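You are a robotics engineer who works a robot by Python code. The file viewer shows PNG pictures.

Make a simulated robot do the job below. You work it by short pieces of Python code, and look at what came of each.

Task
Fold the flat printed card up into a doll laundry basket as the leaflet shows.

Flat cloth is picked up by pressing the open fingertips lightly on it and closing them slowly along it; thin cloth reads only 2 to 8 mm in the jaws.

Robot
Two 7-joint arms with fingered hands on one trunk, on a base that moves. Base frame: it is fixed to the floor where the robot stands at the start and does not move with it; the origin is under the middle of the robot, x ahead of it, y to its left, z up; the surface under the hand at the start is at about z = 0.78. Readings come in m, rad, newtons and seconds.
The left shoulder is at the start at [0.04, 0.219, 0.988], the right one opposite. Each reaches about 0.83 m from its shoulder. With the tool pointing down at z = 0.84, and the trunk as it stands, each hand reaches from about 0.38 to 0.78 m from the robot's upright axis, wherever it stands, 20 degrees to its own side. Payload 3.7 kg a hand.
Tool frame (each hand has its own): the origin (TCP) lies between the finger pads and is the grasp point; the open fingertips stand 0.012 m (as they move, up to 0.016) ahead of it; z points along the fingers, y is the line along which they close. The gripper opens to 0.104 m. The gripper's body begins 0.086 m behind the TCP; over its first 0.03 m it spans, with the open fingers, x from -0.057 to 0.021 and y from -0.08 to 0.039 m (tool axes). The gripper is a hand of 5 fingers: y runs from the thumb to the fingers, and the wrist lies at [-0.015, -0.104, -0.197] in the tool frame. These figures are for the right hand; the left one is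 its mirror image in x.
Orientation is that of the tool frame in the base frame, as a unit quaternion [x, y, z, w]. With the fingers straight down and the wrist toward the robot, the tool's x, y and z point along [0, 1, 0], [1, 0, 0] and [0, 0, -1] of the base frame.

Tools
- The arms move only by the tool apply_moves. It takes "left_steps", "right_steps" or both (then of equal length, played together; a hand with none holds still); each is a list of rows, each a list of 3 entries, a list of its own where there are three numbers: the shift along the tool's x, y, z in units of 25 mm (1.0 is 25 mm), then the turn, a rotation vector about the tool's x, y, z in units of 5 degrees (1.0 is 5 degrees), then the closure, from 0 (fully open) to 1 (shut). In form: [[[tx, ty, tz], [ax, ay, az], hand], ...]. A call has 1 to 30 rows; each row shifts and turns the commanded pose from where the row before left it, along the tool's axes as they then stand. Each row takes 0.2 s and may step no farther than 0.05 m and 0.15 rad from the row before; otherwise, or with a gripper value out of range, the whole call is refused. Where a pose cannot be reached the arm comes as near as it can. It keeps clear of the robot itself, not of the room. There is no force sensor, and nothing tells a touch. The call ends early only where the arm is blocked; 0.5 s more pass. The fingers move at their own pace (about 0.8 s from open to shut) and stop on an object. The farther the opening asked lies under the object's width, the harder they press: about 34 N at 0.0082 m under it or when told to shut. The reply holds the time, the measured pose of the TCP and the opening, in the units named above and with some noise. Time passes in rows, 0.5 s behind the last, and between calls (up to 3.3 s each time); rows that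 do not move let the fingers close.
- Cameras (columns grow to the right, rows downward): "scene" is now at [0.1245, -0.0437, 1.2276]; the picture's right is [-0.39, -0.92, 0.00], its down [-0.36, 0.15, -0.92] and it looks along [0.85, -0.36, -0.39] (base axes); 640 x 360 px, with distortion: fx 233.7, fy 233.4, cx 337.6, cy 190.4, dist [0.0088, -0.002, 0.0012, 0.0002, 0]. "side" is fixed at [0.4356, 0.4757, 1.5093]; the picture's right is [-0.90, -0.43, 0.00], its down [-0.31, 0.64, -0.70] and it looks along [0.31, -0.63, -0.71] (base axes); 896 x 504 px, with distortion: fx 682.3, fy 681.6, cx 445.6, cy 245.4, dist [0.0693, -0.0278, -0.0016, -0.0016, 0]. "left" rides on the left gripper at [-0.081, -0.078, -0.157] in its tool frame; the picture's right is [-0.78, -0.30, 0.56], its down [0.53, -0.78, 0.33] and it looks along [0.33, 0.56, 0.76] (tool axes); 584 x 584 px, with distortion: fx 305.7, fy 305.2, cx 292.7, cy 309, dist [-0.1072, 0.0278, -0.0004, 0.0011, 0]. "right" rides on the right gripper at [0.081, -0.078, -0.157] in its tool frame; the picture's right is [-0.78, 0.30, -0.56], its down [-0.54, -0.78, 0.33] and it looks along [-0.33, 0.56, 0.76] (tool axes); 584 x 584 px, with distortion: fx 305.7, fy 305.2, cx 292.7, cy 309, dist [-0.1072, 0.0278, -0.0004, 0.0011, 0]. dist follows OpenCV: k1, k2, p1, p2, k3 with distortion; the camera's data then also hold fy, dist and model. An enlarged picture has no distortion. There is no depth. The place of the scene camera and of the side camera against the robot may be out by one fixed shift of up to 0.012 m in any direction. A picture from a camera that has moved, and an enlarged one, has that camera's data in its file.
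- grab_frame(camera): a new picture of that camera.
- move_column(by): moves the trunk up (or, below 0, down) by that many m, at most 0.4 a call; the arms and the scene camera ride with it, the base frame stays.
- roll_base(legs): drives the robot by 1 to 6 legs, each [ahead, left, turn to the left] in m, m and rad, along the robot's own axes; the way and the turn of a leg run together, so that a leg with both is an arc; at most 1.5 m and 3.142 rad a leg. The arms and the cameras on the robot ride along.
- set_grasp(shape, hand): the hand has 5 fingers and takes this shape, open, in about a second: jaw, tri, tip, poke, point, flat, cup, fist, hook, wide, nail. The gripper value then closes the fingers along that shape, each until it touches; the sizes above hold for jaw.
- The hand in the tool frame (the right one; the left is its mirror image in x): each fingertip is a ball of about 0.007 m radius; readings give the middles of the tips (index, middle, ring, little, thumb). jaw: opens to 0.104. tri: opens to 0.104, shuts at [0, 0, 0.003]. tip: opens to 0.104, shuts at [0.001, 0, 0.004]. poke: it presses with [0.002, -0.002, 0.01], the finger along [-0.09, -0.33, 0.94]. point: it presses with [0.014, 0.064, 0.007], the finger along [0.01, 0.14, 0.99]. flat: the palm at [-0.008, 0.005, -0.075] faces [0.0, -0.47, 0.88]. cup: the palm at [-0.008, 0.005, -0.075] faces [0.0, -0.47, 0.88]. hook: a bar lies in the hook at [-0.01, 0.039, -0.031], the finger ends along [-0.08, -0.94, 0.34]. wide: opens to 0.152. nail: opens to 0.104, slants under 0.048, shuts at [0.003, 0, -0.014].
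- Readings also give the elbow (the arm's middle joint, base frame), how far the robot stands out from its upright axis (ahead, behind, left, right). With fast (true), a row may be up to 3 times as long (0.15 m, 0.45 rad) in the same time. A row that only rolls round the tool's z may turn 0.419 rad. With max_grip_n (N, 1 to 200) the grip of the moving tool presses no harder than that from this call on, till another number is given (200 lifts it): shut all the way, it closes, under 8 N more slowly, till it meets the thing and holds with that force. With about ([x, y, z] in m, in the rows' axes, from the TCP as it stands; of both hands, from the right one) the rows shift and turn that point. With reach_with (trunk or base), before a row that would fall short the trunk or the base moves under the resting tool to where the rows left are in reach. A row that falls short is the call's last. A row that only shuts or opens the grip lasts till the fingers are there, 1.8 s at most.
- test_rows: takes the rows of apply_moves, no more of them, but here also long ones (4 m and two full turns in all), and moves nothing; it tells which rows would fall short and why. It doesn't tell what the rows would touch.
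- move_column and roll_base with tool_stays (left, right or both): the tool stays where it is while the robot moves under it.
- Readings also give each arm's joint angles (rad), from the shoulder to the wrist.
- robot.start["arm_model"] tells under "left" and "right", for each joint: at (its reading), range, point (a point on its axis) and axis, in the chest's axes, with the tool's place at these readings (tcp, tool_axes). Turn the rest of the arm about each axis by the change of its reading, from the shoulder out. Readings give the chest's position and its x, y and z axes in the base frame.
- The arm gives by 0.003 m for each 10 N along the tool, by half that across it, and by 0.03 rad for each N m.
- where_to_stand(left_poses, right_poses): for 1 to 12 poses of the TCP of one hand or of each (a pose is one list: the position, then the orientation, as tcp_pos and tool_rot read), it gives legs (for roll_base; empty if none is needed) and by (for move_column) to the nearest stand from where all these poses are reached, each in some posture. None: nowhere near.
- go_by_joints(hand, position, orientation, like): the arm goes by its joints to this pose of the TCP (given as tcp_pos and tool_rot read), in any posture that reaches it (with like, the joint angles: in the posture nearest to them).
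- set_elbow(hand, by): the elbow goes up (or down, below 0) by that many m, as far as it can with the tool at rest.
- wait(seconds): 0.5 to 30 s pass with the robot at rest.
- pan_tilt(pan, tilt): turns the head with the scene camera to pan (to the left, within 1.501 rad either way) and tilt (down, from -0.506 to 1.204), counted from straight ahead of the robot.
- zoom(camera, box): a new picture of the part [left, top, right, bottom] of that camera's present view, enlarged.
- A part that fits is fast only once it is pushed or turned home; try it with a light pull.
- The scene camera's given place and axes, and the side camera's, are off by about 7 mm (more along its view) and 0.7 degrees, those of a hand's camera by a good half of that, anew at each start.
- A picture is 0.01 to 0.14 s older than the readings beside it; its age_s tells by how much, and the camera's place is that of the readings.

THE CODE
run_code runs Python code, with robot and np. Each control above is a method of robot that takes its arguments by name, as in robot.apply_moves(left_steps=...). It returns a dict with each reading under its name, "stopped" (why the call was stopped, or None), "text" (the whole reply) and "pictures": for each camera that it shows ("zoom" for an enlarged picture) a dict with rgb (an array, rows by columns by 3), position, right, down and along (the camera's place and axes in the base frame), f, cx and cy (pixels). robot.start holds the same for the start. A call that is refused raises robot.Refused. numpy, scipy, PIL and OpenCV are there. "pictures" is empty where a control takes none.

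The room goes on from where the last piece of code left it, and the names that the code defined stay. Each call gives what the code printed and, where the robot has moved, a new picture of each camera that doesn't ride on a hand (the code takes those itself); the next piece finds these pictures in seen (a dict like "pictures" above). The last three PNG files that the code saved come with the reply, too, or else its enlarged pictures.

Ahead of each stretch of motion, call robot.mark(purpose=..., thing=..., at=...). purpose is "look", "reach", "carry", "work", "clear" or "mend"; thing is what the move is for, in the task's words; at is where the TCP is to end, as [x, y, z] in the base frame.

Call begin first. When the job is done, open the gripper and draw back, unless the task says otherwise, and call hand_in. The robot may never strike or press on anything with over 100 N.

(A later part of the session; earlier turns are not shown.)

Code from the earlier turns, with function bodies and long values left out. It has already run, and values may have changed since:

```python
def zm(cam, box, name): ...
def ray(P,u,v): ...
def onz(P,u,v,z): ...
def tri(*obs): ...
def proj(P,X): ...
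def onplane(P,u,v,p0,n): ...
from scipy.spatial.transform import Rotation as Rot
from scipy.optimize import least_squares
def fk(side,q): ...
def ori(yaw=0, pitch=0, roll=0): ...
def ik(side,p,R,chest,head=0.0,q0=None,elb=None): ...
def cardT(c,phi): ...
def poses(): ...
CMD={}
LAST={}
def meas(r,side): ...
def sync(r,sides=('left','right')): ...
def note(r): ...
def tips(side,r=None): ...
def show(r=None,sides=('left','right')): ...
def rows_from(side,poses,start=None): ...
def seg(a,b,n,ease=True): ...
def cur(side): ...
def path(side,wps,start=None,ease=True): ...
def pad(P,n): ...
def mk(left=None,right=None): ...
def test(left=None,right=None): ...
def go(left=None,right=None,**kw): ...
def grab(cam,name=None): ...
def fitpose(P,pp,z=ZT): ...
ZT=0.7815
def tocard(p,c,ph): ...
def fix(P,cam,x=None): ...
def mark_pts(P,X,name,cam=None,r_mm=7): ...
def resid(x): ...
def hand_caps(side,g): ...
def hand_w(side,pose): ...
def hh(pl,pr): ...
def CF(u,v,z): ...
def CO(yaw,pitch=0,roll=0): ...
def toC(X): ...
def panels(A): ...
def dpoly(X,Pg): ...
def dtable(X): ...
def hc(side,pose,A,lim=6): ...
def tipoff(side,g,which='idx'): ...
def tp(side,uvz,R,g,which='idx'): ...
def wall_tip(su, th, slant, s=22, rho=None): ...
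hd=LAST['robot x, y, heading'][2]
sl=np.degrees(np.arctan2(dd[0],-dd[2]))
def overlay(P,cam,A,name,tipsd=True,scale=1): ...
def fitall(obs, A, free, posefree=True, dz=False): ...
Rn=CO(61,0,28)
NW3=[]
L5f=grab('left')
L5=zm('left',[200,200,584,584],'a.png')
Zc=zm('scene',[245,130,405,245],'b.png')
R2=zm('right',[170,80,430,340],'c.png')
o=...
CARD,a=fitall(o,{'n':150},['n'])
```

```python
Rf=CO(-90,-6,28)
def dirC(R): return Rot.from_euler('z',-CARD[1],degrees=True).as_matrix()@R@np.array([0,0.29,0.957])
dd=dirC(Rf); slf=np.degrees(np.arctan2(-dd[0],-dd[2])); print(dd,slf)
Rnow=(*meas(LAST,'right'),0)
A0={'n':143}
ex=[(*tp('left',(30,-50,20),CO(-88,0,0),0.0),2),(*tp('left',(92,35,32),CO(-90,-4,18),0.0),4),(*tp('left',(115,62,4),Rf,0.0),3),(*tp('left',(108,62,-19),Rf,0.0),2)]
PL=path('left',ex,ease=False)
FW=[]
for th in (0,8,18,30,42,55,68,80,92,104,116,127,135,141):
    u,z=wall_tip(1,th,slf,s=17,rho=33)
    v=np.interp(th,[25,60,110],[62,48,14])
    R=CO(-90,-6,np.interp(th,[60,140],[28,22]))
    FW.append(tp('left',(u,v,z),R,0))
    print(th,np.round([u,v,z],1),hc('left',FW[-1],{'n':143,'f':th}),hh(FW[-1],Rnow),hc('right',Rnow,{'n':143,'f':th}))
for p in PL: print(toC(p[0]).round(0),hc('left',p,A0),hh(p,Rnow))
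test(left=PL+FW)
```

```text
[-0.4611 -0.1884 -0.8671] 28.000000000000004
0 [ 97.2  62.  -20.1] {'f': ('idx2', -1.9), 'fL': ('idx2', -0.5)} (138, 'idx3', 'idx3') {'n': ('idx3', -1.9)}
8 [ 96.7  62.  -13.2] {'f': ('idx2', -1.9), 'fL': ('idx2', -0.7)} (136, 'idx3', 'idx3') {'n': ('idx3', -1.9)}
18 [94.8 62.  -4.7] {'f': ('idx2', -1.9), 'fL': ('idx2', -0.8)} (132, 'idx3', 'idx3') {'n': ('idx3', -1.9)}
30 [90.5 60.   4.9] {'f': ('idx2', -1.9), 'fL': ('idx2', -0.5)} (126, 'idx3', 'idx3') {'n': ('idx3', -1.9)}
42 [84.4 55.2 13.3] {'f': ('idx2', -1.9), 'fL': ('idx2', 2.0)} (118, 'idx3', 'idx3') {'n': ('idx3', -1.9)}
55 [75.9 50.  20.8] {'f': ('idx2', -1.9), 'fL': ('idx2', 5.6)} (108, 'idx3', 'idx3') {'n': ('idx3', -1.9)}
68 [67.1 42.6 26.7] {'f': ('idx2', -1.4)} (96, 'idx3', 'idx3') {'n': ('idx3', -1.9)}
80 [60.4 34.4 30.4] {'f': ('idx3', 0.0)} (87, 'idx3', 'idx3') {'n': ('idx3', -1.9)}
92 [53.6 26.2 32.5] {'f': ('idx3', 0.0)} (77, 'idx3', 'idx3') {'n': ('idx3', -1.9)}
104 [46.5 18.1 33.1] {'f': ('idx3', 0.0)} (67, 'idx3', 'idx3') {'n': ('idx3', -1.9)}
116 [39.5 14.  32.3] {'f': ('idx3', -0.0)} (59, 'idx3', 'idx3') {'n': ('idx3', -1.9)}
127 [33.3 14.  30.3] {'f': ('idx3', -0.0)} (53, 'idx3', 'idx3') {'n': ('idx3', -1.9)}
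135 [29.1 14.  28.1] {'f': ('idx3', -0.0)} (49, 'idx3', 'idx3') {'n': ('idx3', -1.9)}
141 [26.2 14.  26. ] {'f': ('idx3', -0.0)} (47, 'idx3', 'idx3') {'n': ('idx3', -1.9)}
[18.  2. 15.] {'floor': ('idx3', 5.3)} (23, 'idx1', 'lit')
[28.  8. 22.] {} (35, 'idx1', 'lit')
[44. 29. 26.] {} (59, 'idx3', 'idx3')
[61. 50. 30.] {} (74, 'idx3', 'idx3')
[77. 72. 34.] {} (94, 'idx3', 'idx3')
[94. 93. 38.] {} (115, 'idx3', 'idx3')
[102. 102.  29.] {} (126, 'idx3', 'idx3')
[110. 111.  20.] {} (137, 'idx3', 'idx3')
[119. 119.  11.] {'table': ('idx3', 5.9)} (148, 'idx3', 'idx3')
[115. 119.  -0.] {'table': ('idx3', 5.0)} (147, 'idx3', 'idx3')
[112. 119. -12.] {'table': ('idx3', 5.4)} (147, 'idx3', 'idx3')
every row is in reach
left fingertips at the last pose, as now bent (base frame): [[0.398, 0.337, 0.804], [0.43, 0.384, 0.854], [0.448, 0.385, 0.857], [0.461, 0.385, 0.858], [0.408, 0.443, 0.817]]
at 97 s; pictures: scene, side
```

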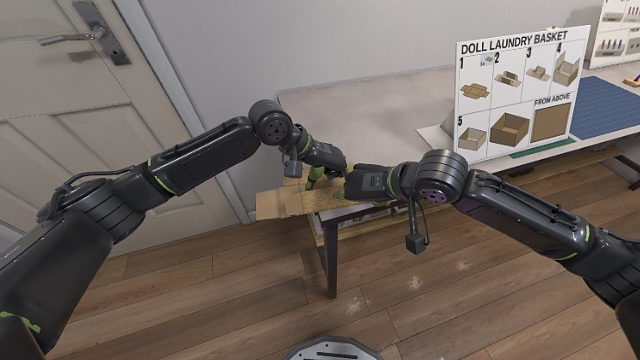

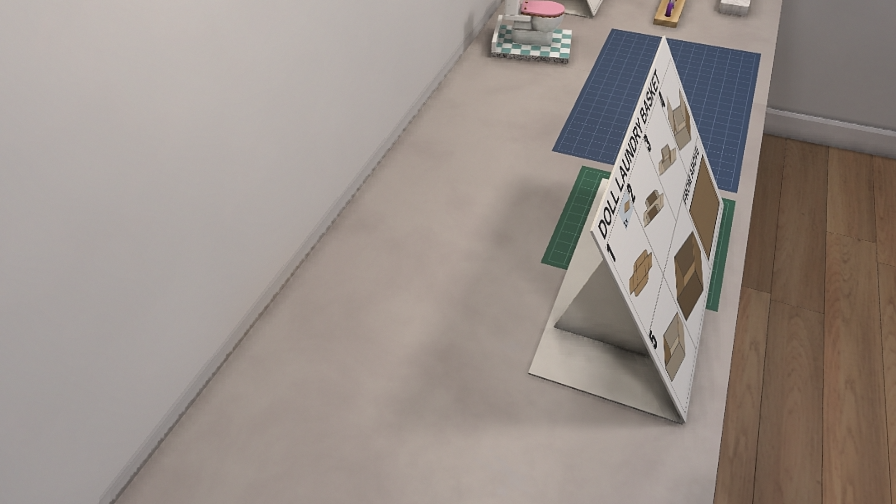

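```python
robot.mark(purpose='reach', thing='far side wall of the card', at=list(map(float,FW[0][0])))
ex=[(*tp('left',(30,-50,20),CO(-88,0,0),0.0),2),(*tp('left',(92,35,32),CO(-90,-4,18),0.0),4),(*tp('left',(115,62,14),Rf,0.0),3)]
r=go(left=path('left',ex,ease=False)); show()
L5=zm('left',[200,100,500,400],'a.png'); 
Zc=zm('scene',[245,130,405,245],'b.png')
overlay(L5,'left',A0,'c.png')
```

```text
t 99.0 stopped None chest [-0.0957, 0.432, 1.0728] base [-0.0985, 0.4353, -0.354]
left tcp [0.4959 0.4296 0.7997] err mm [-0.3  0.8 -2.9] rot err [-0.5 -0.3  0.1] w 0.0959 q [1.365, 0.202, -0.827, 0.145, 1.503, -1.77, -1.197] elb [0.3251, 0.5675, 1.0207]
   tips tool [[-0.0005, 0.0567, 0.003], [0.0083, -0.0038, -0.047], [0.0242, -0.0067, -0.0555], [0.0361, -0.0081, -0.0619], [0.0003, -0.0604, 0.0023]]
   idx,thumb world [0.4888 0.3737 0.7925] [0.5007 0.4898 0.8026]
right tcp [0.322  0.2486 0.8023] err mm [2.2 1.4 2.7] rot err [ 0.9 -0.6  0.2] w 0.1039 q [0.932, 0.648, -1.133, 2.058, 0.874, -1.044, -0.368] elb [0.0106, -0.0264, 0.9213]
   tips tool [[0.0011, 0.0603, 0.0022], [-0.0093, -0.0039, -0.0474], [-0.0244, -0.0066, -0.0546], [-0.0356, -0.0072, -0.0616], [-0.0001, -0.0592, 0.0016]]
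   idx,thumb world [0.3473 0.3034 0.801 ] [0.298  0.1945 0.7998]
at 100 s; pictures: scene, side, a.png, b.png, c.png
```

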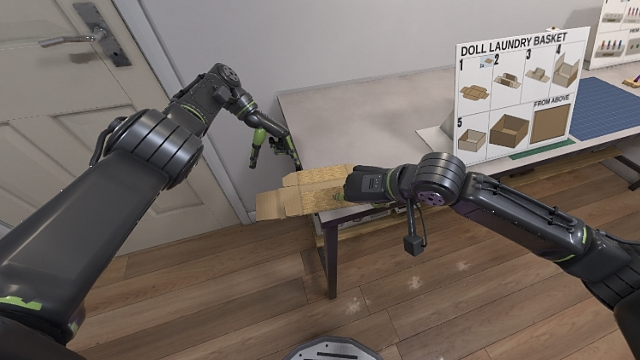

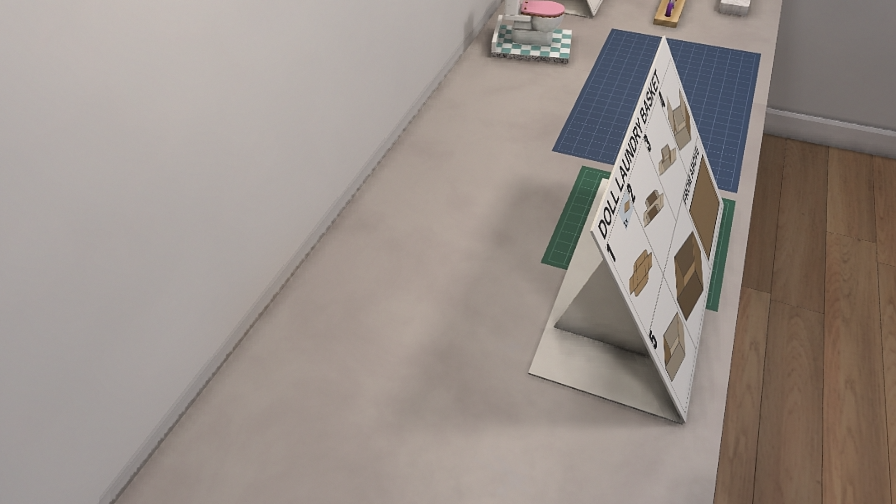

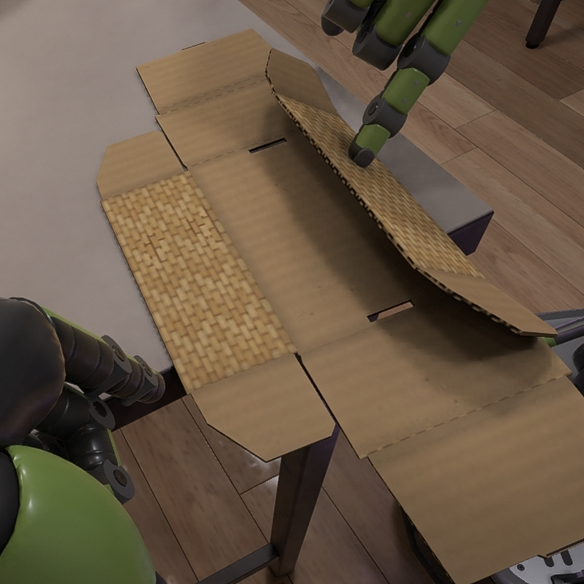

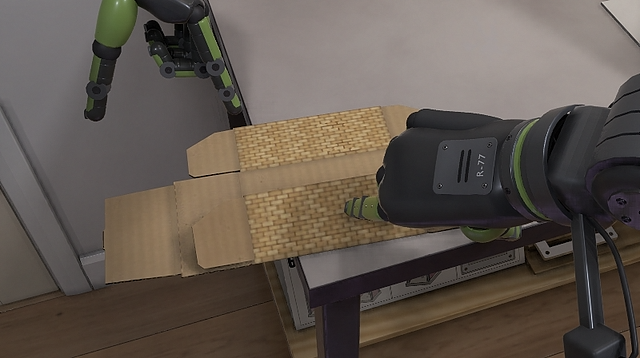

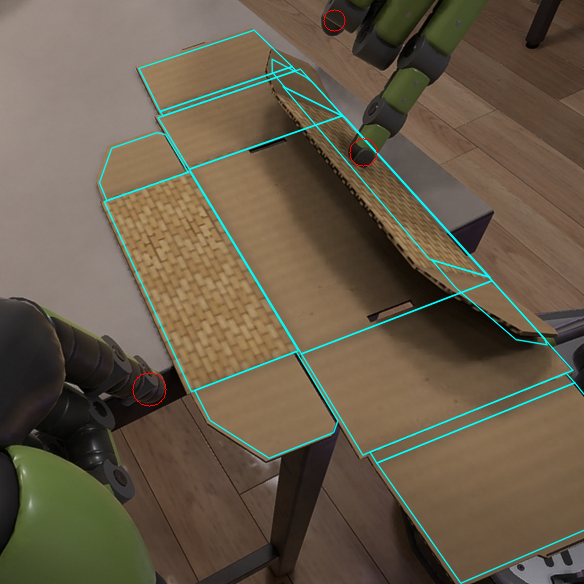

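```python
o=[('left',L5,None,(46.5,66.5,0),(298,355)),('left',L5,None,(97,65.5,0),(188,393)),('left',L5,None,(97,-65.5,0),(102,202)),('left',L5,None,(46.5,-66.5,0),(187,169)),('left',L5,None,(0,63,0),(391,311)),('left',L5,None,(0,-63,0),(267,146)),('left',L5,None,(80,106.5,0),(266,460)),('left',L5,'n',2,(416,268)),('left',L5,'n',3,(277,95)),('left',L5,None,(-46.5,119.5,0),(570,372))]
CARD,a=fitall(o,{'n':150},['n'])
print('table edge',toC(onz(fix(L5,'left'),172,366,.78)),toC(onz(fix(L5,'left'),492,211,.78)),'tip',toC(tips('left')[0]))
Rf=CO(-88,-5,26); dd=dirC(Rf); slf=np.degrees(np.arctan2(-dd[0],-dd[2])); print(dd,slf)
Rnow=(*meas(LAST,'right'),0)
FW=[]
for th in (0,8,18,30,42,55,68,80,92,104,116,127,136,143):
    u,z=wall_tip(1,th,slf,s=17,rho=33); u+=np.interp(th,[60,80],[1.5,0])
    v=np.interp(th,[25,60,110],[62,48,14])
    R=CO(-88,-5,np.interp(th,[60,140],[26,22]))
    FW.append(tp('left',(u,v,z),R,0))
    print(th,np.round([u,v,z],1),hc('left',FW[-1],{'n':150,'f':th}),hh(FW[-1],Rnow))
PL=path('left',[(*tp('left',(112,63,-8),Rf,0),2),(*tp('left',(106,62,-19),Rf,0),1),(*FW[0],1)],ease=False)
ch=np.array(LAST['chest position'])
for p in PL: print(ik('left',p[0],p[1],ch,hd,LAST['left_joint angles'])[:2])
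test(left=PL+FW[1:])
```

```text
pose [373.7259 315.5103  -2.7052] {'n': 147.5} res [-0.4 -0.9 -0.2 -0.1 -0.5 -0.3  0.2  0.7 -0.6 -0.4  0.6  0.4 -0.3 -0.1  1.3  0.5 -0.5  0.2  0.4 -0.1]
table edge [98.2564 49.0142 -1.5   ] [-74.3935  30.4358  -1.5   ] tip [112.2311  63.5773  11.0172]
[-0.4216 -0.2203 -0.8796] 25.607575935785878
0 [ 99.5  62.  -20.1] {'f': ('idx2', -0.6), 'fL': ('idx2', 0.8)} (139, 'idx3', 'idx3')
8 [ 99.1  62.  -13.1] {'f': ('idx2', -0.6), 'fL': ('idx2', 0.7)} (137, 'idx3', 'idx3')
18 [97.1 62.  -4.6] {'f': ('idx2', -0.6), 'fL': ('idx2', 0.6)} (134, 'idx3', 'idx3')
30 [92.8 60.   4.9] {'f': ('idx2', -0.6), 'fL': ('idx2', 0.7)} (128, 'idx3', 'idx3')
42 [86.7 55.2 13.4] {'f': ('idx2', -0.6), 'fL': ('idx2', 2.7)} (119, 'idx3', 'idx3')
55 [78.2 50.  20.9] {'f': ('idx2', -0.6)} (109, 'idx3', 'idx3')
68 [68.3 42.6 26.6] {'f': ('idx2', -0.8)} (97, 'idx3', 'idx3')
80 [60.4 34.4 30.4] {'f': ('idx3', 0.0)} (86, 'idx3', 'idx3')
92 [53.6 26.2 32.5] {'f': ('idx3', 0.0)} (77, 'idx3', 'idx3')
104 [46.5 18.1 33.1] {'f': ('idx3', 0.0)} (67, 'idx3', 'idx3')
116 [39.5 14.  32.3] {'f': ('idx3', -0.0)} (59, 'idx3', 'idx3')
127 [33.3 14.  30.3] {'f': ('idx3', 0.0)} (53, 'idx3', 'idx3')
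136 [28.6 14.  27.7] {'f': ('idx3', -0.0)} (49, 'idx3', 'idx3')
143 [25.3 14.  25.3] {'f': ('idx3', 0.0)} (45, 'idx3', 'idx3')
(array([ 1.2727,  0.2879, -0.8072,  0.3585,  1.5199, -1.7466, -1.0897]), np.float64(2.418344366039267e-06))
(array([ 1.2092,  0.3352, -0.7911,  0.4829,  1.5297, -1.7102, -1.0363]), np.float64(2.4744249228747673e-06))
(array([ 1.1683,  0.3523, -0.7868,  0.5428,  1.5333, -1.6931, -1.0147]), np.float64(2.48950494856841e-06))
(array([ 1.1332,  0.3808, -0.7791,  0.6302,  1.541 , -1.6895, -0.9702]), np.float64(2.5128911961552204e-06))
every row is in reach
left fingertips at the last pose, as now bent (base frame): [[0.396, 0.331, 0.806], [0.427, 0.386, 0.853], [0.445, 0.388, 0.856], [0.457, 0.388, 0.857], [0.403, 0.446, 0.815]]
at 102 s; pictures: scene, side
```

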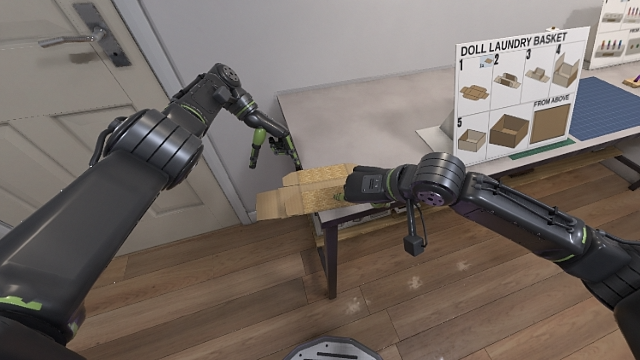

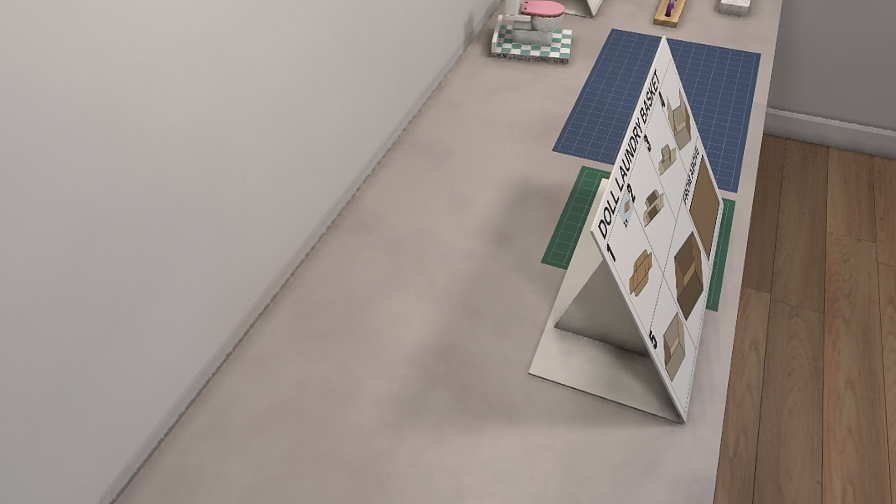

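```python
robot.mark(purpose='work', thing='far side wall of the card', at=list(map(float,FW[-1][0])))
r=go(left=PL+FW[1:6],right=path('right',[(CMD['right'][0]+[0,0,-0.0012],None,None,2)])); show()
L5=zm('left',[200,100,500,400],'a.png'); overlay(L5,'left',{'n':148,'f':55},'a.png')
Zc=zm('scene',[245,130,405,245],'b.png')
```

```text
t 104.0 stopped None chest [-0.0956, 0.4327, 1.0696] base [-0.0985, 0.4352, -0.354]
left tcp [0.4567 0.421  0.8063] err mm [-1.3  1.7 -2.4] rot err [-0.3 -0.3  0.4] w 0.0985 q [1.098, 0.454, -0.754, 0.929, 1.583, -1.714, -0.754] elb [0.3081, 0.6556, 0.9498]
   tips tool [[-0.0012, 0.0614, 0.0009], [0.0083, -0.0038, -0.047], [0.0242, -0.0067, -0.0555], [0.0361, -0.0081, -0.0619], [0.0003, -0.0604, 0.0023]]
   idx,thumb world [0.4526 0.3599 0.8015] [0.4586 0.4814 0.8086]
right tcp [0.3201 0.2483 0.8006] err mm [0.3 1.1 2.2] rot err [ 0.8 -0.5  0.2] w 0.1039 q [0.932, 0.651, -1.131, 2.059, 0.876, -1.044, -0.368] elb [0.008, -0.0278, 0.9206]
   tips tool [[0.0013, 0.061, 0.0012], [-0.0093, -0.0039, -0.0474], [-0.0244, -0.0066, -0.0546], [-0.0356, -0.0072, -0.0616], [-0.0001, -0.0592, 0.0016]]
   idx,thumb world [0.3451 0.304  0.8   ] [0.2961 0.1942 0.7982]
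at 104 s; pictures: scene, side, a.png, b.png
```

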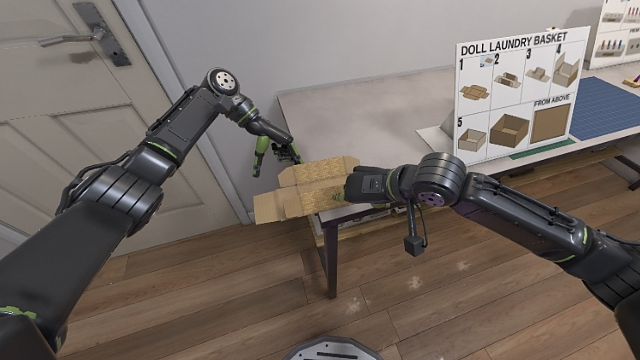

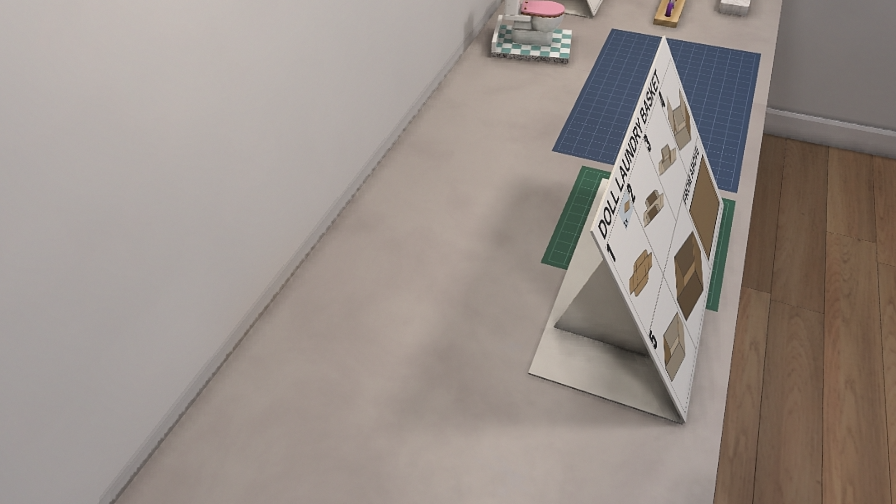

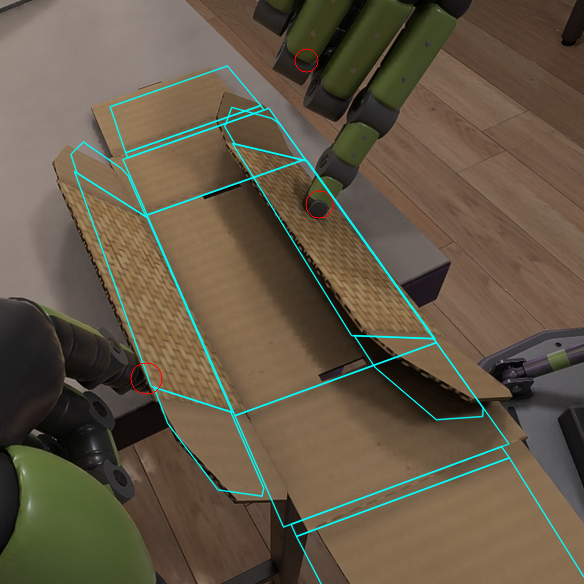

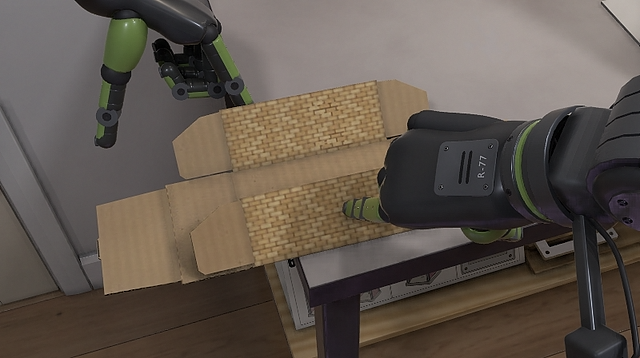

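```python
o=[('left',L5,None,(0,63,0),(342,370)),('left',L5,None,(40.4,-174,0),(92,108)),('left',L5,None,(-46.5,119.5,0),(527,437)),('left',L5,'n',2,(374,358)),('left',L5,'n',3,(224,136)),('left',L5,'f',3,(58,178)),
('scene',Zc,None,(-40.4,174,0),(105,294)),('scene',Zc,None,(40.4,174,0),(96,206)),('scene',Zc,'f',2,(220,110)),('scene',Zc,'f',3,(376,80)),('scene',Zc,'n',2,(240,199))]
CARD,a=fitall(o,{'n':150,'f':45},['n','f'])
print(toC(tips('left')[0]),toC(tips('right')[0]))
Rnow=(*meas(LAST,'right'),0)
FW=[]
for th in (56,62,70,80,92,104,116,127,136,143):
    u,z=wall_tip(1,th,slf,s=17,rho=33); u+=np.interp(th,[60,80],[1.0,0])
    v=np.interp(th,[50,62,80,100],[50,25,5,-3])
    R=CO(-90,-5,np.interp(th,[60,140],[26,22]))
    FW.append(tp('left',(u,v,z),R,0))
    print(th,np.round([u,v,z],1),hc('left',FW[-1],{'n':150,'f':th}),hh(FW[-1],Rnow))
test(left=FW)
```

```text
pose [376.6027 319.0279   0.5718] {'n': 143.7, 'f': 54.7} res [-2.4  2.3  0.8  6.5 -3.1  1.7 -4.3 -9.9  1.   4.5  3.5  4.1 -0.5 -1.6  2.2  0.9  0.6  4.4  0.2  5.4 -0.2  1.9]
[76.3587 40.1249 19.9617] [-31.6214 -14.7604  18.469 ]
56 [77.  37.5 21.4] {'f': ('idx2', -0.9)} (108, 'idx3', 'idx3')
62 [72.4 25.  24. ] {'f': ('idx2', -1.0)} (99, 'idx3', 'idx3')
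70 [66.7 16.1 27.4] {'f': ('idx2', -0.8)} (90, 'idx3', 'idx3')
80 [60.4  5.  30.4] {'f': ('idx3', 0.0)} (82, 'idx3', 'idx3')
92 [53.6  0.2 32.5] {'f': ('idx3', 0.0)} (74, 'idx3', 'idx3')
104 [46.5 -3.  33.1] {'f': ('idx3', -0.0)} (67, 'idx3', 'idx3')
116 [39.5 -3.  32.3] {'f': ('idx3', 0.0)} (60, 'idx3', 'idx3')
127 [33.3 -3.  30.3] {'f': ('idx3', 0.0)} (54, 'idx3', 'idx3')
136 [28.6 -3.  27.7] {'f': ('idx3', -0.0)} (49, 'idx3', 'idx3')
143 [25.3 -3.  25.3] {'f': ('idx3', 0.0)} (45, 'idx3', 'idx3')
every row is in reach
left fingertips at the last pose, as now bent (base frame): [[0.399, 0.313, 0.807], [0.428, 0.374, 0.853], [0.446, 0.377, 0.856], [0.458, 0.377, 0.858], [0.402, 0.434, 0.816]]
at 104 s; pictures: scene, side
```

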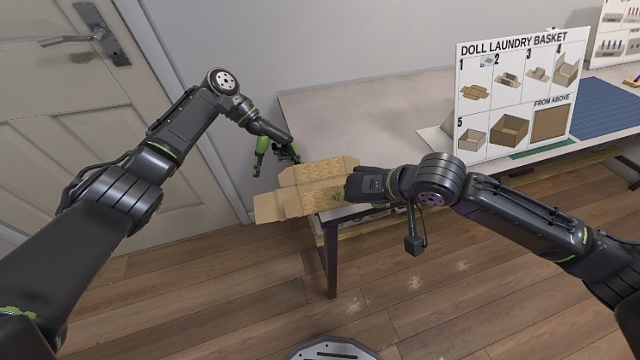

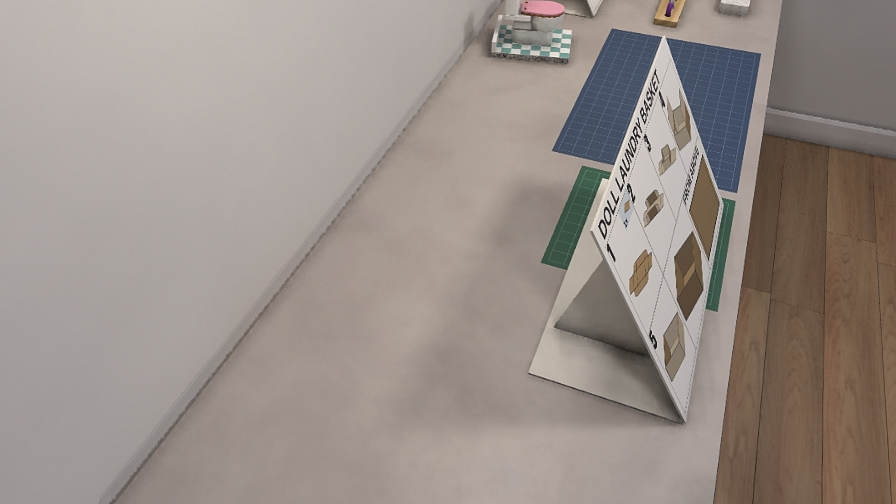

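```python
def fit6(obs,A,free):
    def f(x):
        B=dict(A); B.update(dict(zip(free,x[6:]))); Pn=panels(B); R=Rot.from_euler('xyz',[x[4],x[5],x[2]],degrees=True).as_matrix(); out=[]
        for cam,P,pan,vx,uv in obs:
            Q=fix(P,cam); X=np.array([x[0]/1000,x[1]/1000,ZT+x[3]/1000])+R@np.array(Pn[pan][vx] if pan else vx)/1000; d=np.linalg.norm(X-Q['position'])
            out+=list((proj(Q,X)[0]-uv)/Q['f']*d*1000)
        return np.r_[out,0.05*x[3:6]]
    s=least_squares(f,np.r_[CARD[0]*1000,CARD[1],0,0,0,[A.get(k,0) for k in free]])
    print('pose',s.x[:3],'dz,rx,ry',s.x[3:6],dict(zip(free,np.round(s.x[6:],1).tolist())),'res',np.round(s.fun[:-3],1))
    return s.x
x=fit6(o,{'n':150,'f':45},['n','f'])
```

```text
pose [375.5556 319.9232   0.7002] dz,rx,ry [ 4.657  -0.8538 -1.5559] {'n': 148.5, 'f': 50.5} res [-0.4  0.5 -0.8 -2.3 -0.4  1.1 -4.  -8.7  0.7  3.6  1.   0.5 -1.6 -0.8  0.3  0.1 -1.7  1.6 -1.5  0.9 -1.6  1.8]
at 104 s; pictures: none, as the robot has not moved
```

```python
CARD=[np.array([0.3750,0.3185]),0.7]
FW=[]
for th in (56,62,70,80,92,104,116,126):
    u,z=wall_tip(1,th,slf,s=17,rho=33); u+=np.interp(th,[60,80],[1.0,0])
    v=np.interp(th,[50,62,80,100],[50,25,5,-3])
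    FW.append(tp('left',(u,v,z+np.interp(th,[56,100],[2,1.5])),CO(-90,-5,np.interp(th,[60,140],[26,22])),0))
r=go(left=FW,right=path('right',[(CMD['right'][0]+[0,0,-0.0012],None,None,2)])); show()
L5=zm('left',[200,120,500,420],'a.png')
Zc=zm('scene',[245,130,405,245],'b.png')
overlay(L5,'left',{'n':148,'f':126},'c.png')
```

```text
t 106.2 stopped None chest [-0.0956, 0.4328, 1.0696] base [-0.0985, 0.4352, -0.354]
left tcp [0.4097 0.3708 0.8192] err mm [-1.2 -2.7 -0.8] rot err [-0.2 -0.3  0.3] w 0.0985 q [1.011, 0.464, -0.747, 1.265, 1.539, -1.621, -0.492] elb [0.297, 0.6617, 0.9301]
   tips tool [[-0.0002, 0.0614, 0.001], [0.0083, -0.0038, -0.047], [0.0242, -0.0067, -0.0555], [0.0361, -0.0081, -0.0619], [0.0003, -0.0604, 0.0023]]
   idx,thumb world [0.4082 0.3097 0.8137] [0.41   0.4312 0.8216]
right tcp [0.321  0.249  0.7996] err mm [1.2 1.8 2.4] rot err [ 0.6 -0.5  0. ] w 0.1039 q [0.93, 0.649, -1.133, 2.056, 0.874, -1.042, -0.368] elb [0.0112, -0.0263, 0.919]
   tips tool [[-0.0004, 0.0614, 0.0014], [-0.0093, -0.0039, -0.0474], [-0.0244, -0.0066, -0.0546], [-0.0356, -0.0072, -0.0616], [-0.0001, -0.0592, 0.0016]]
   idx,thumb world [0.3478 0.3043 0.7994] [0.2968 0.195  0.7974]
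at 106 s; pictures: scene, side, a.png, b.png, c.png
```

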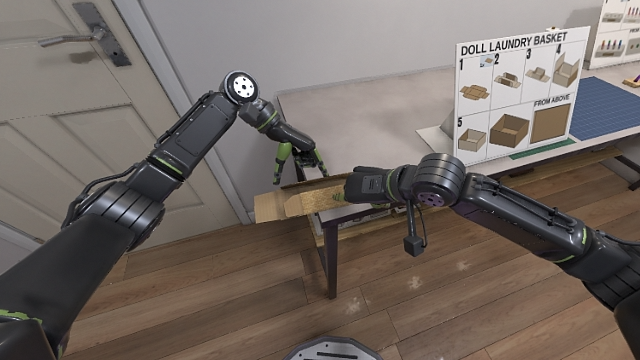

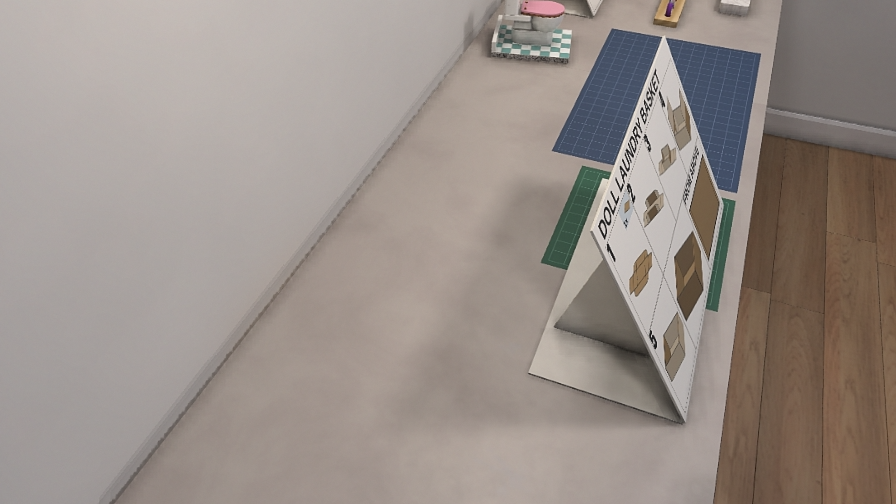

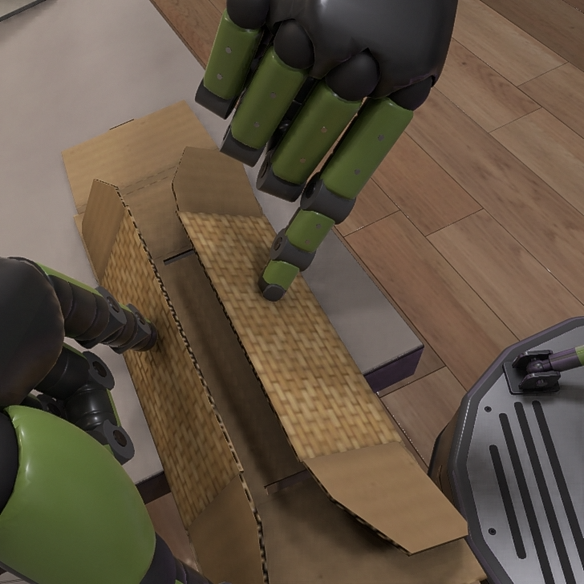

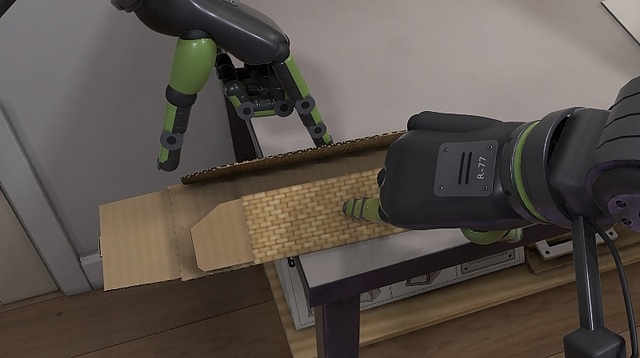

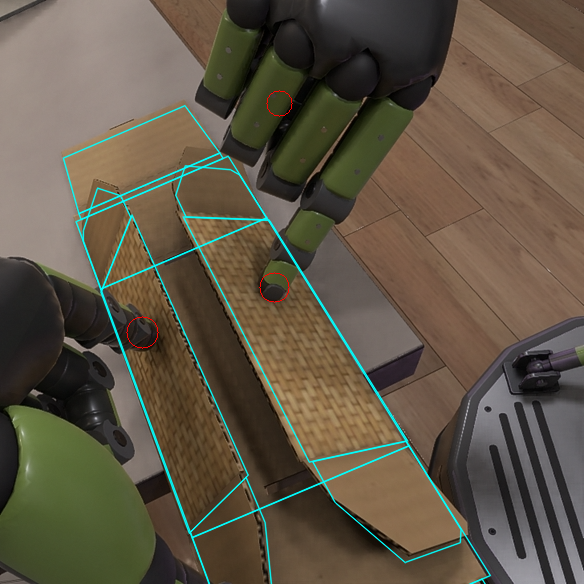

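```python
FW=[]
for th in (134,141,147,151):
    u,z=wall_tip(1,th,slf,s=17,rho=33)
    FW.append(tp('left',(u,-3,z),CO(-90,-5,22),0))
r=go(left=FW); show()
L5=zm('left',[200,120,500,420],'a.png')
overlay(L5,'left',{'n':150,'f':150},'c.png')
```

```text
t 107.5 stopped None chest [-0.0958, 0.4328, 1.0696] base [-0.0984, 0.4352, -0.354]
left tcp [0.3984 0.3712 0.8107] err mm [-0.5 -2.2  0.6] rot err [-0.9 -0.6  0.7] w 0.0907 q [0.965, 0.487, -0.742, 1.346, 1.527, -1.587, -0.466] elb [0.2894, 0.6674, 0.9211]
   tips tool [[-0.0003, 0.0594, 0.0009], [0.0083, -0.0038, -0.047], [0.0242, -0.0067, -0.0555], [0.0361, -0.0081, -0.0619], [0.0003, -0.0604, 0.0023]]
   idx,thumb world [0.3973 0.312  0.8061] [0.3983 0.4316 0.8124]
right tcp [0.321  0.2492 0.7998] err mm [1.2 2.  2.6] rot err [ 0.7 -0.6  0.2] w 0.1039 q [0.93, 0.649, -1.133, 2.056, 0.874, -1.04, -0.368] elb [0.0112, -0.0263, 0.919]
   tips tool [[0.0004, 0.06, 0.0019], [-0.0093, -0.0039, -0.0474], [-0.0244, -0.0066, -0.0546], [-0.0356, -0.0072, -0.0616], [-0.0001, -0.0592, 0.0016]]
   idx,thumb world [0.3467 0.3035 0.7989] [0.297  0.1951 0.7975]
at 108 s; pictures: scene, side, a.png, c.png
```

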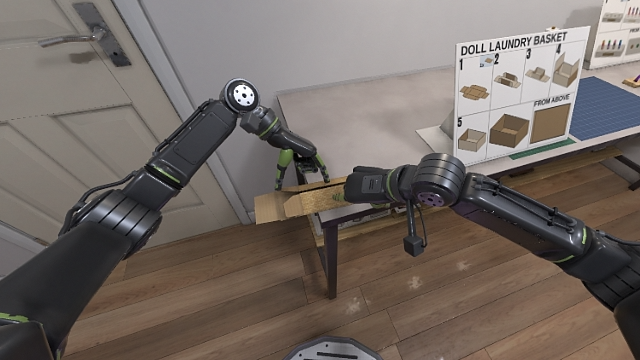

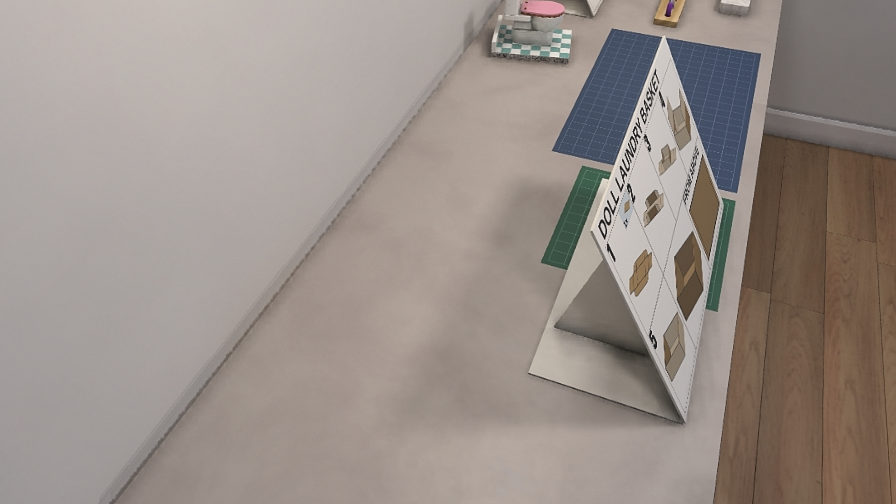

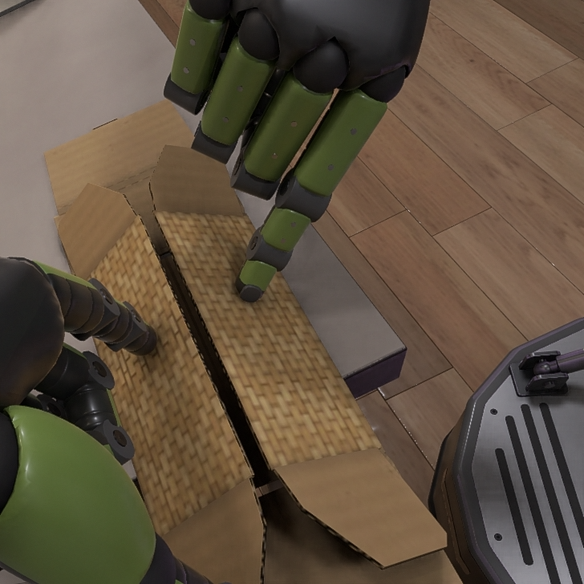

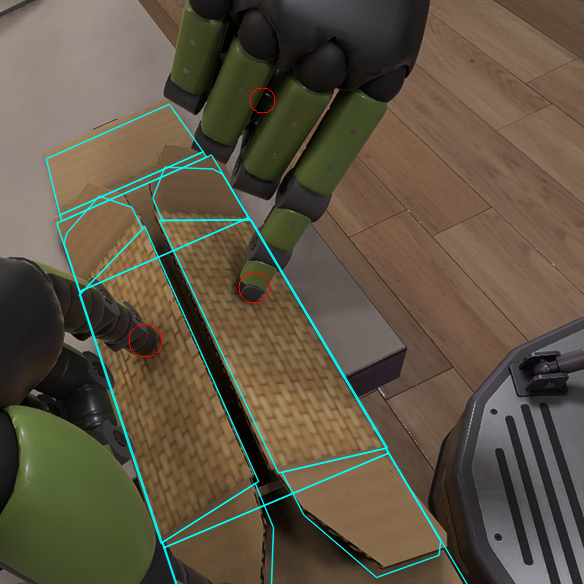

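```python
PR=[];PL=[]
for th in (141,128,113,98,84,72,62):
    u,z=wall_tip(-1,th,sl,s=17,rho=33); PR.append(tp('right',(u,-15,z),CO(64,0,28),0))
    u,z=wall_tip(1,th,slf,s=17,rho=33); PL.append(tp('left',(u,-4,z),CO(-90,-5,23),0))
PR+=path('right',[(*tp('right',(-80,-12,48),CO(68,0,26),0),2),(*tp('right',(-66,-6,68),CO(76,0,20),0),2),(*tp('right',(-14,2,68),CO(90,0,12),0),4)],start=PR[-1],ease=False)
PL+=path('left',[(*tp('left',(84,20,32),CO(-90,-3,20),0),2),(*tp('left',(84,96,30),CO(-90,0,14),0),6)],start=PL[-1],ease=False)
for a,b in zip(PL[6:],PR[6:]): print(hc('left',a,{'n':72,'f':72}),hc('right',b,{'n':80,'f':72}),hh(a,b))
test(left=PL,right=PR)
robot.mark(purpose='clear', thing='side walls of the card', at=list(map(float,PR[-1][0])))
r=go(left=PL,right=PR); show()
L5=zm('left',[200,100,540,440],'a.png')
Zc=zm('scene',[245,130,405,245],'b.png')
R2=grab('right','c.png')
```

```text
{'f': ('idx2', 5.8)} {} (128, 'idx3', 'idx3')
{} {} (141, 'idx3', 'idx3')
{} {} (154, 'idx3', 'idx3')
{} {} (150, 'idx3', 'idx3')
{} {} (148, 'idx3', 'idx3')
{} {} (140, 'idx3', 'idx3')
{} {} (134, 'idx3', 'idx3')
{} {} (129, 'idx2', 'idx3')
{} {} (126, 'idx2', 'idx3')
every row is in reach
left fingertips at the last pose, as now bent (base frame): [[0.454, 0.422, 0.809], [0.475, 0.478, 0.856], [0.493, 0.481, 0.861], [0.505, 0.483, 0.864], [0.454, 0.534, 0.81]]
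right fingertips at the last pose, as now bent (base frame): [[0.36, 0.323, 0.85], [0.36, 0.258, 0.899], [0.373, 0.255, 0.91], [0.383, 0.254, 0.919], [0.362, 0.202, 0.849]]
t 113.9 stopped None chest [-0.0952, 0.4337, 1.0722] base [-0.0985, 0.4352, -0.354]
left tcp [0.4563 0.475  0.8122] err mm [-1.3  1.5 -1.2] rot err [-0.2 -0.3 -0.2] w 0.0906 q [0.918, 0.702, -0.641, 1.321, 1.599, -1.573, -0.744] elb [0.276, 0.7384, 0.9331]
   tips tool [[-0.0008, 0.0584, 0.002], [0.0083, -0.0038, -0.047], [0.0242, -0.0067, -0.0555], [0.0361, -0.0081, -0.0619], [-0.0005, -0.0607, 0.0012]]
   idx,thumb world [0.4555 0.4166 0.8106] [0.455  0.5357 0.811 ]
right tcp [0.3615 0.263  0.85  ] err mm [ 0.2  0.7 -1.5] rot err [-0.2  0.2 -0.1] w 0.0962 q [1.194, 0.415, -1.079, 1.51, 1.62, -1.339, -1.035] elb [0.0882, 0.0119, 0.9721]
   tips tool [[-0.0002, 0.0574, 0.0025], [-0.0093, -0.0039, -0.0474], [-0.0244, -0.0066, -0.0546], [-0.0356, -0.0072, -0.0616], [-0.0001, -0.0592, 0.0016]]
   idx,thumb world [0.3616 0.3204 0.8474] [0.3625 0.2038 0.8486]
at 115 s; pictures: scene, side, a.png, b.png, c.png
```

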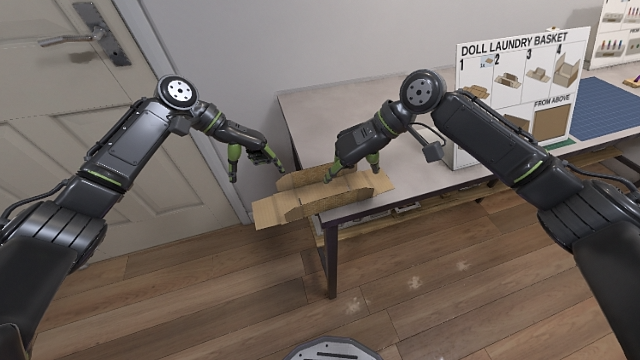

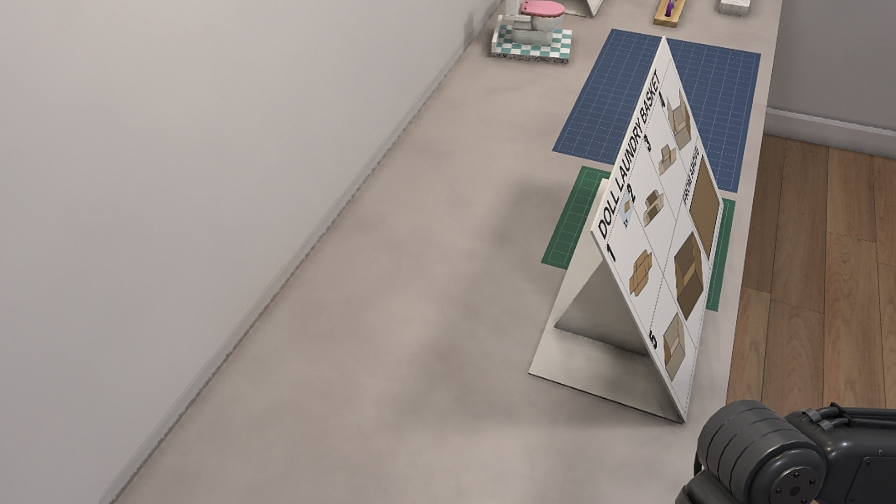

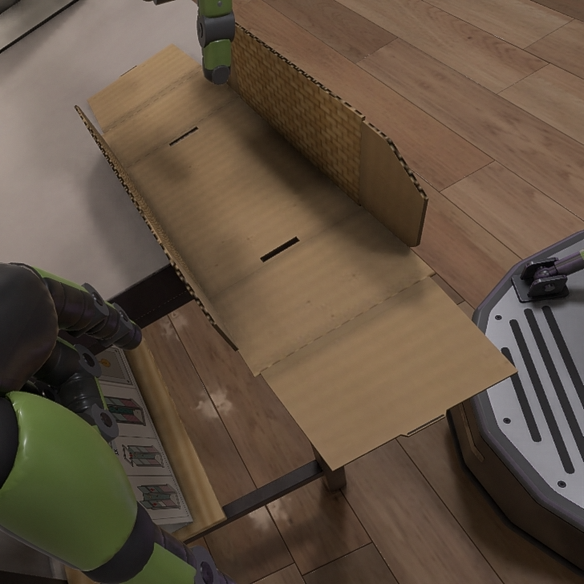

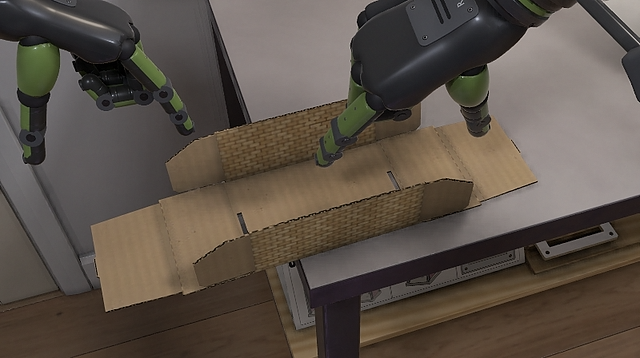

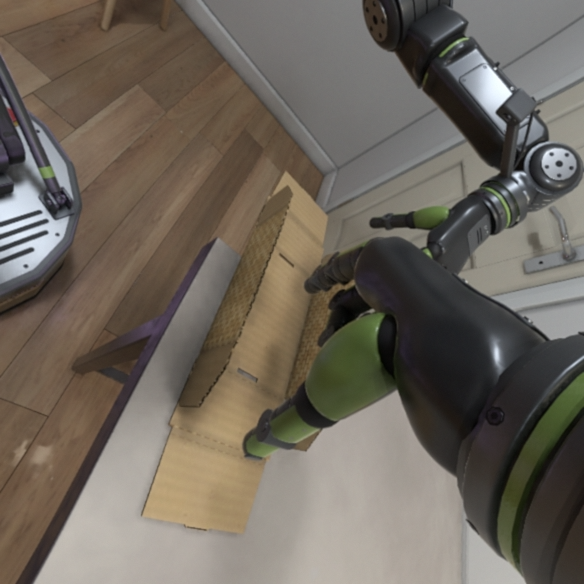

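```python
o=[('left',L5,None,(0,63,0),(280,249)),('left',L5,None,(0,-63,0),(184,136)),('left',L5,None,(-40.4,174,0),(516,371)),('left',L5,None,(40.4,174,0),(331,468)),('left',L5,None,(-46.5,119.5,0),(433,274)),('left',L5,None,(-40.4,-174,0),(172,43)),('left',L5,'n',2,(362,116)),('left',L5,'fR',3,(77,106)),
('scene',Zc,None,(-40.4,174,0),(106,311)),('scene',Zc,None,(40.4,174,0),(91,225)),('scene',Zc,None,(-40.4,-174,0),(538,181)),('scene',Zc,None,(0,63,0),(243,223)),('scene',Zc,'f',2,(215,132)),('scene',Zc,'n',2,(250,234)),('scene',Zc,'n',3,(424,183)),('right',R2,None,(-40.4,-174,0),(143,516)),('right',R2,None,(40.4,-174,0),(243,533)),('right',R2,None,(0,-63,0),(248,376))]
CARD,a=fitall(o,{'n':80,'f':75},['n','f'])
print('table corner',toC([0.3,0.348,.78]))
```

```text
pose [375.7458 323.3357   5.0759] {'n': 89.1, 'f': 80.8} res [-1.2 -0.7 -0.1  0.3 -1.2 -3.4 -1.  -1.9 -0.8 -2.9  0.4  0.8 -0.9  2.2  1.4  3.4 -0.6 -0.8 -0.1 -0.8 -1.9  2.2 -0.5  1.3 -0.5  1.9 -1.5  1.6 -1.1
  2.8  0.3 -0.2  0.3  0.7 -0.   0.7]
table corner [-73.2666  31.2693  -1.5   ]
at 115 s; pictures: none, as the robot has not moved
```

```python
AW={'n':88,'f':80}
CARD=[np.array([0.3757,0.3233]),5.1]
hold=lambda z: tp('right',(-6,2,z),CO(90,0,12),0.03)
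PR=path('right',[(*hold(16),5),(*hold(3.8),3)])
for p in PR[2:]: print(hc('right',p,AW))
old=list(CARD); Lrel=(80,97,26)
PL=pad([cur('left')],len(PR))
new=[np.array([0.368,0.262]),-15.0]
N=9
for i in range(1,N+1):
    s=i/N; s=0.5*s+0.5*s*s*(3-2*s)
    CARD=[old[0]+(new[0]-old[0])*s,old[1]+(new[1]-old[1])*s]
    PR.append(hold(3.8)); PL.append(tp('left',(84,99,30-6*s),CO(-90+4.4*(1-s)*-1,0,14-6*s),0))
CARD=old
test(left=PL,right=PR)
robot.mark(purpose='reach', thing='floor of the card', at=list(map(float,PR[7][0])))
r=go(right=PR[:8]); show(sides=['right'])
```

```text
{}
{}
{}
{'floor': ('idx3', 5.4), 'eR': ('th3', 4.9)}
{'floor': ('idx3', 0.4), 'eR': ('th3', -0.1), 'sR': ('th3', 2.3), 'table': ('th3', 1.4)}
{'floor': ('idx3', -3.2), 'eR': ('th3', -3.7), 'sR': ('th3', -0.1), 'pR': ('th3', 4.3), 'table': ('th3', -2.2)}
every row is in reach
left fingertips at the last pose, as now bent (base frame): [[0.472, 0.336, 0.805], [0.504, 0.392, 0.853], [0.521, 0.39, 0.859], [0.532, 0.388, 0.864], [0.503, 0.45, 0.806]]
right fingertips at the last pose, as now bent (base frame): [[0.363, 0.267, 0.785], [0.345, 0.207, 0.835], [0.357, 0.201, 0.846], [0.367, 0.197, 0.855], [0.332, 0.153, 0.785]]
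t 118.8 stopped None chest [-0.0967, 0.4337, 1.0722] base [-0.0985, 0.4352, -0.354]
right tcp [0.3736 0.2688 0.7897] err mm [-0.5  0.2  2.4] rot err [ 0.3 -0.3  0. ] w 0.0919 q [1.11, 0.351, -1.107, 1.365, 1.6, -1.302, -1.237] elb [0.0915, 0.0343, 0.9435]
   tips tool [[-0.0002, 0.0574, 0.0029], [-0.0093, -0.0039, -0.0474], [-0.0244, -0.0066, -0.0546], [-0.0356, -0.0072, -0.0616], [-0.002, -0.0589, 0.0022]]
   idx,thumb world [0.3693 0.3261 0.7872] [0.3813 0.2104 0.7877]
at 119 s; pictures: scene, side
```

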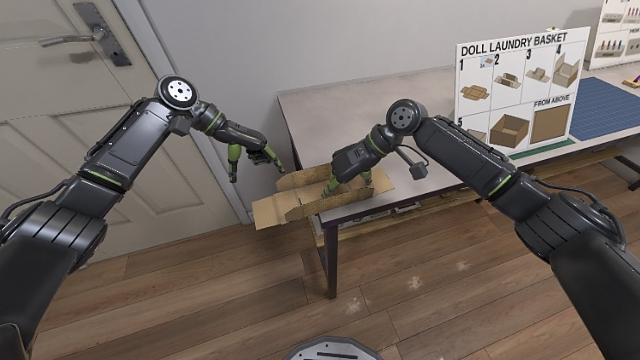

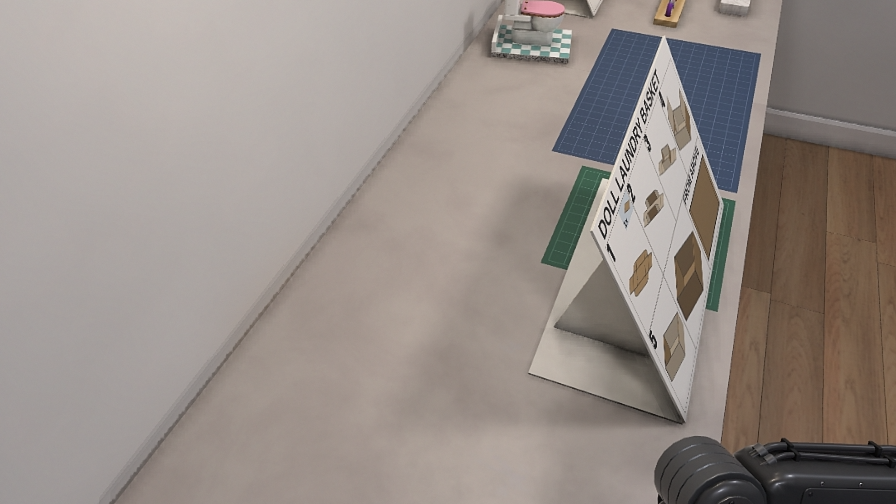

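```python
robot.mark(purpose='carry', thing='card with its side walls up', at=list(map(float,PR[-1][0])))
r=go(left=PL[8:],right=PR[8:]); show()
CARD=new
L5=zm('left',[200,100,540,440],'a.png')
Zc=zm('scene',[260,130,420,245],'b.png')
R2=zm('right',[130,200,430,584],'c.png')
```

```text
t 121.2 stopped None chest [-0.0961, 0.433, 1.0722] base [-0.0985, 0.4352, -0.354]
left tcp [0.4865 0.391  0.8086] err mm [-3.5 -0.8  1.1] rot err [-0.2 -0.5  0.2] w 0.0906 q [1.112, 0.417, -0.749, 0.963, 1.503, -1.609, -1.068] elb [0.3115, 0.6398, 0.9528]
   tips tool [[-0.0008, 0.0584, 0.002], [0.0083, -0.0038, -0.047], [0.0242, -0.0067, -0.0555], [0.0361, -0.0081, -0.0619], [-0.0005, -0.0607, 0.0012]]
   idx,thumb world [0.4705 0.3348 0.8068] [0.5014 0.4498 0.8074]
right tcp [0.348  0.2119 0.7935] err mm [0.3 0.7 6.2] rot err [ 0.4 -0.6  0.3] w 0.0866 q [1.044, 0.588, -1.089, 1.641, 1.47, -1.147, -0.866] elb [0.0399, -0.0179, 0.9447]
   tips tool [[0.0014, 0.0504, 0.0029], [-0.0093, -0.0039, -0.0474], [-0.0244, -0.0066, -0.0546], [-0.0356, -0.0072, -0.0616], [0.0004, -0.0552, 0.0021]]
   idx,thumb world [0.3601 0.2609 0.7909] [0.334  0.1585 0.7908]
at 122 s; pictures: scene, side, a.png, b.png, c.png
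```

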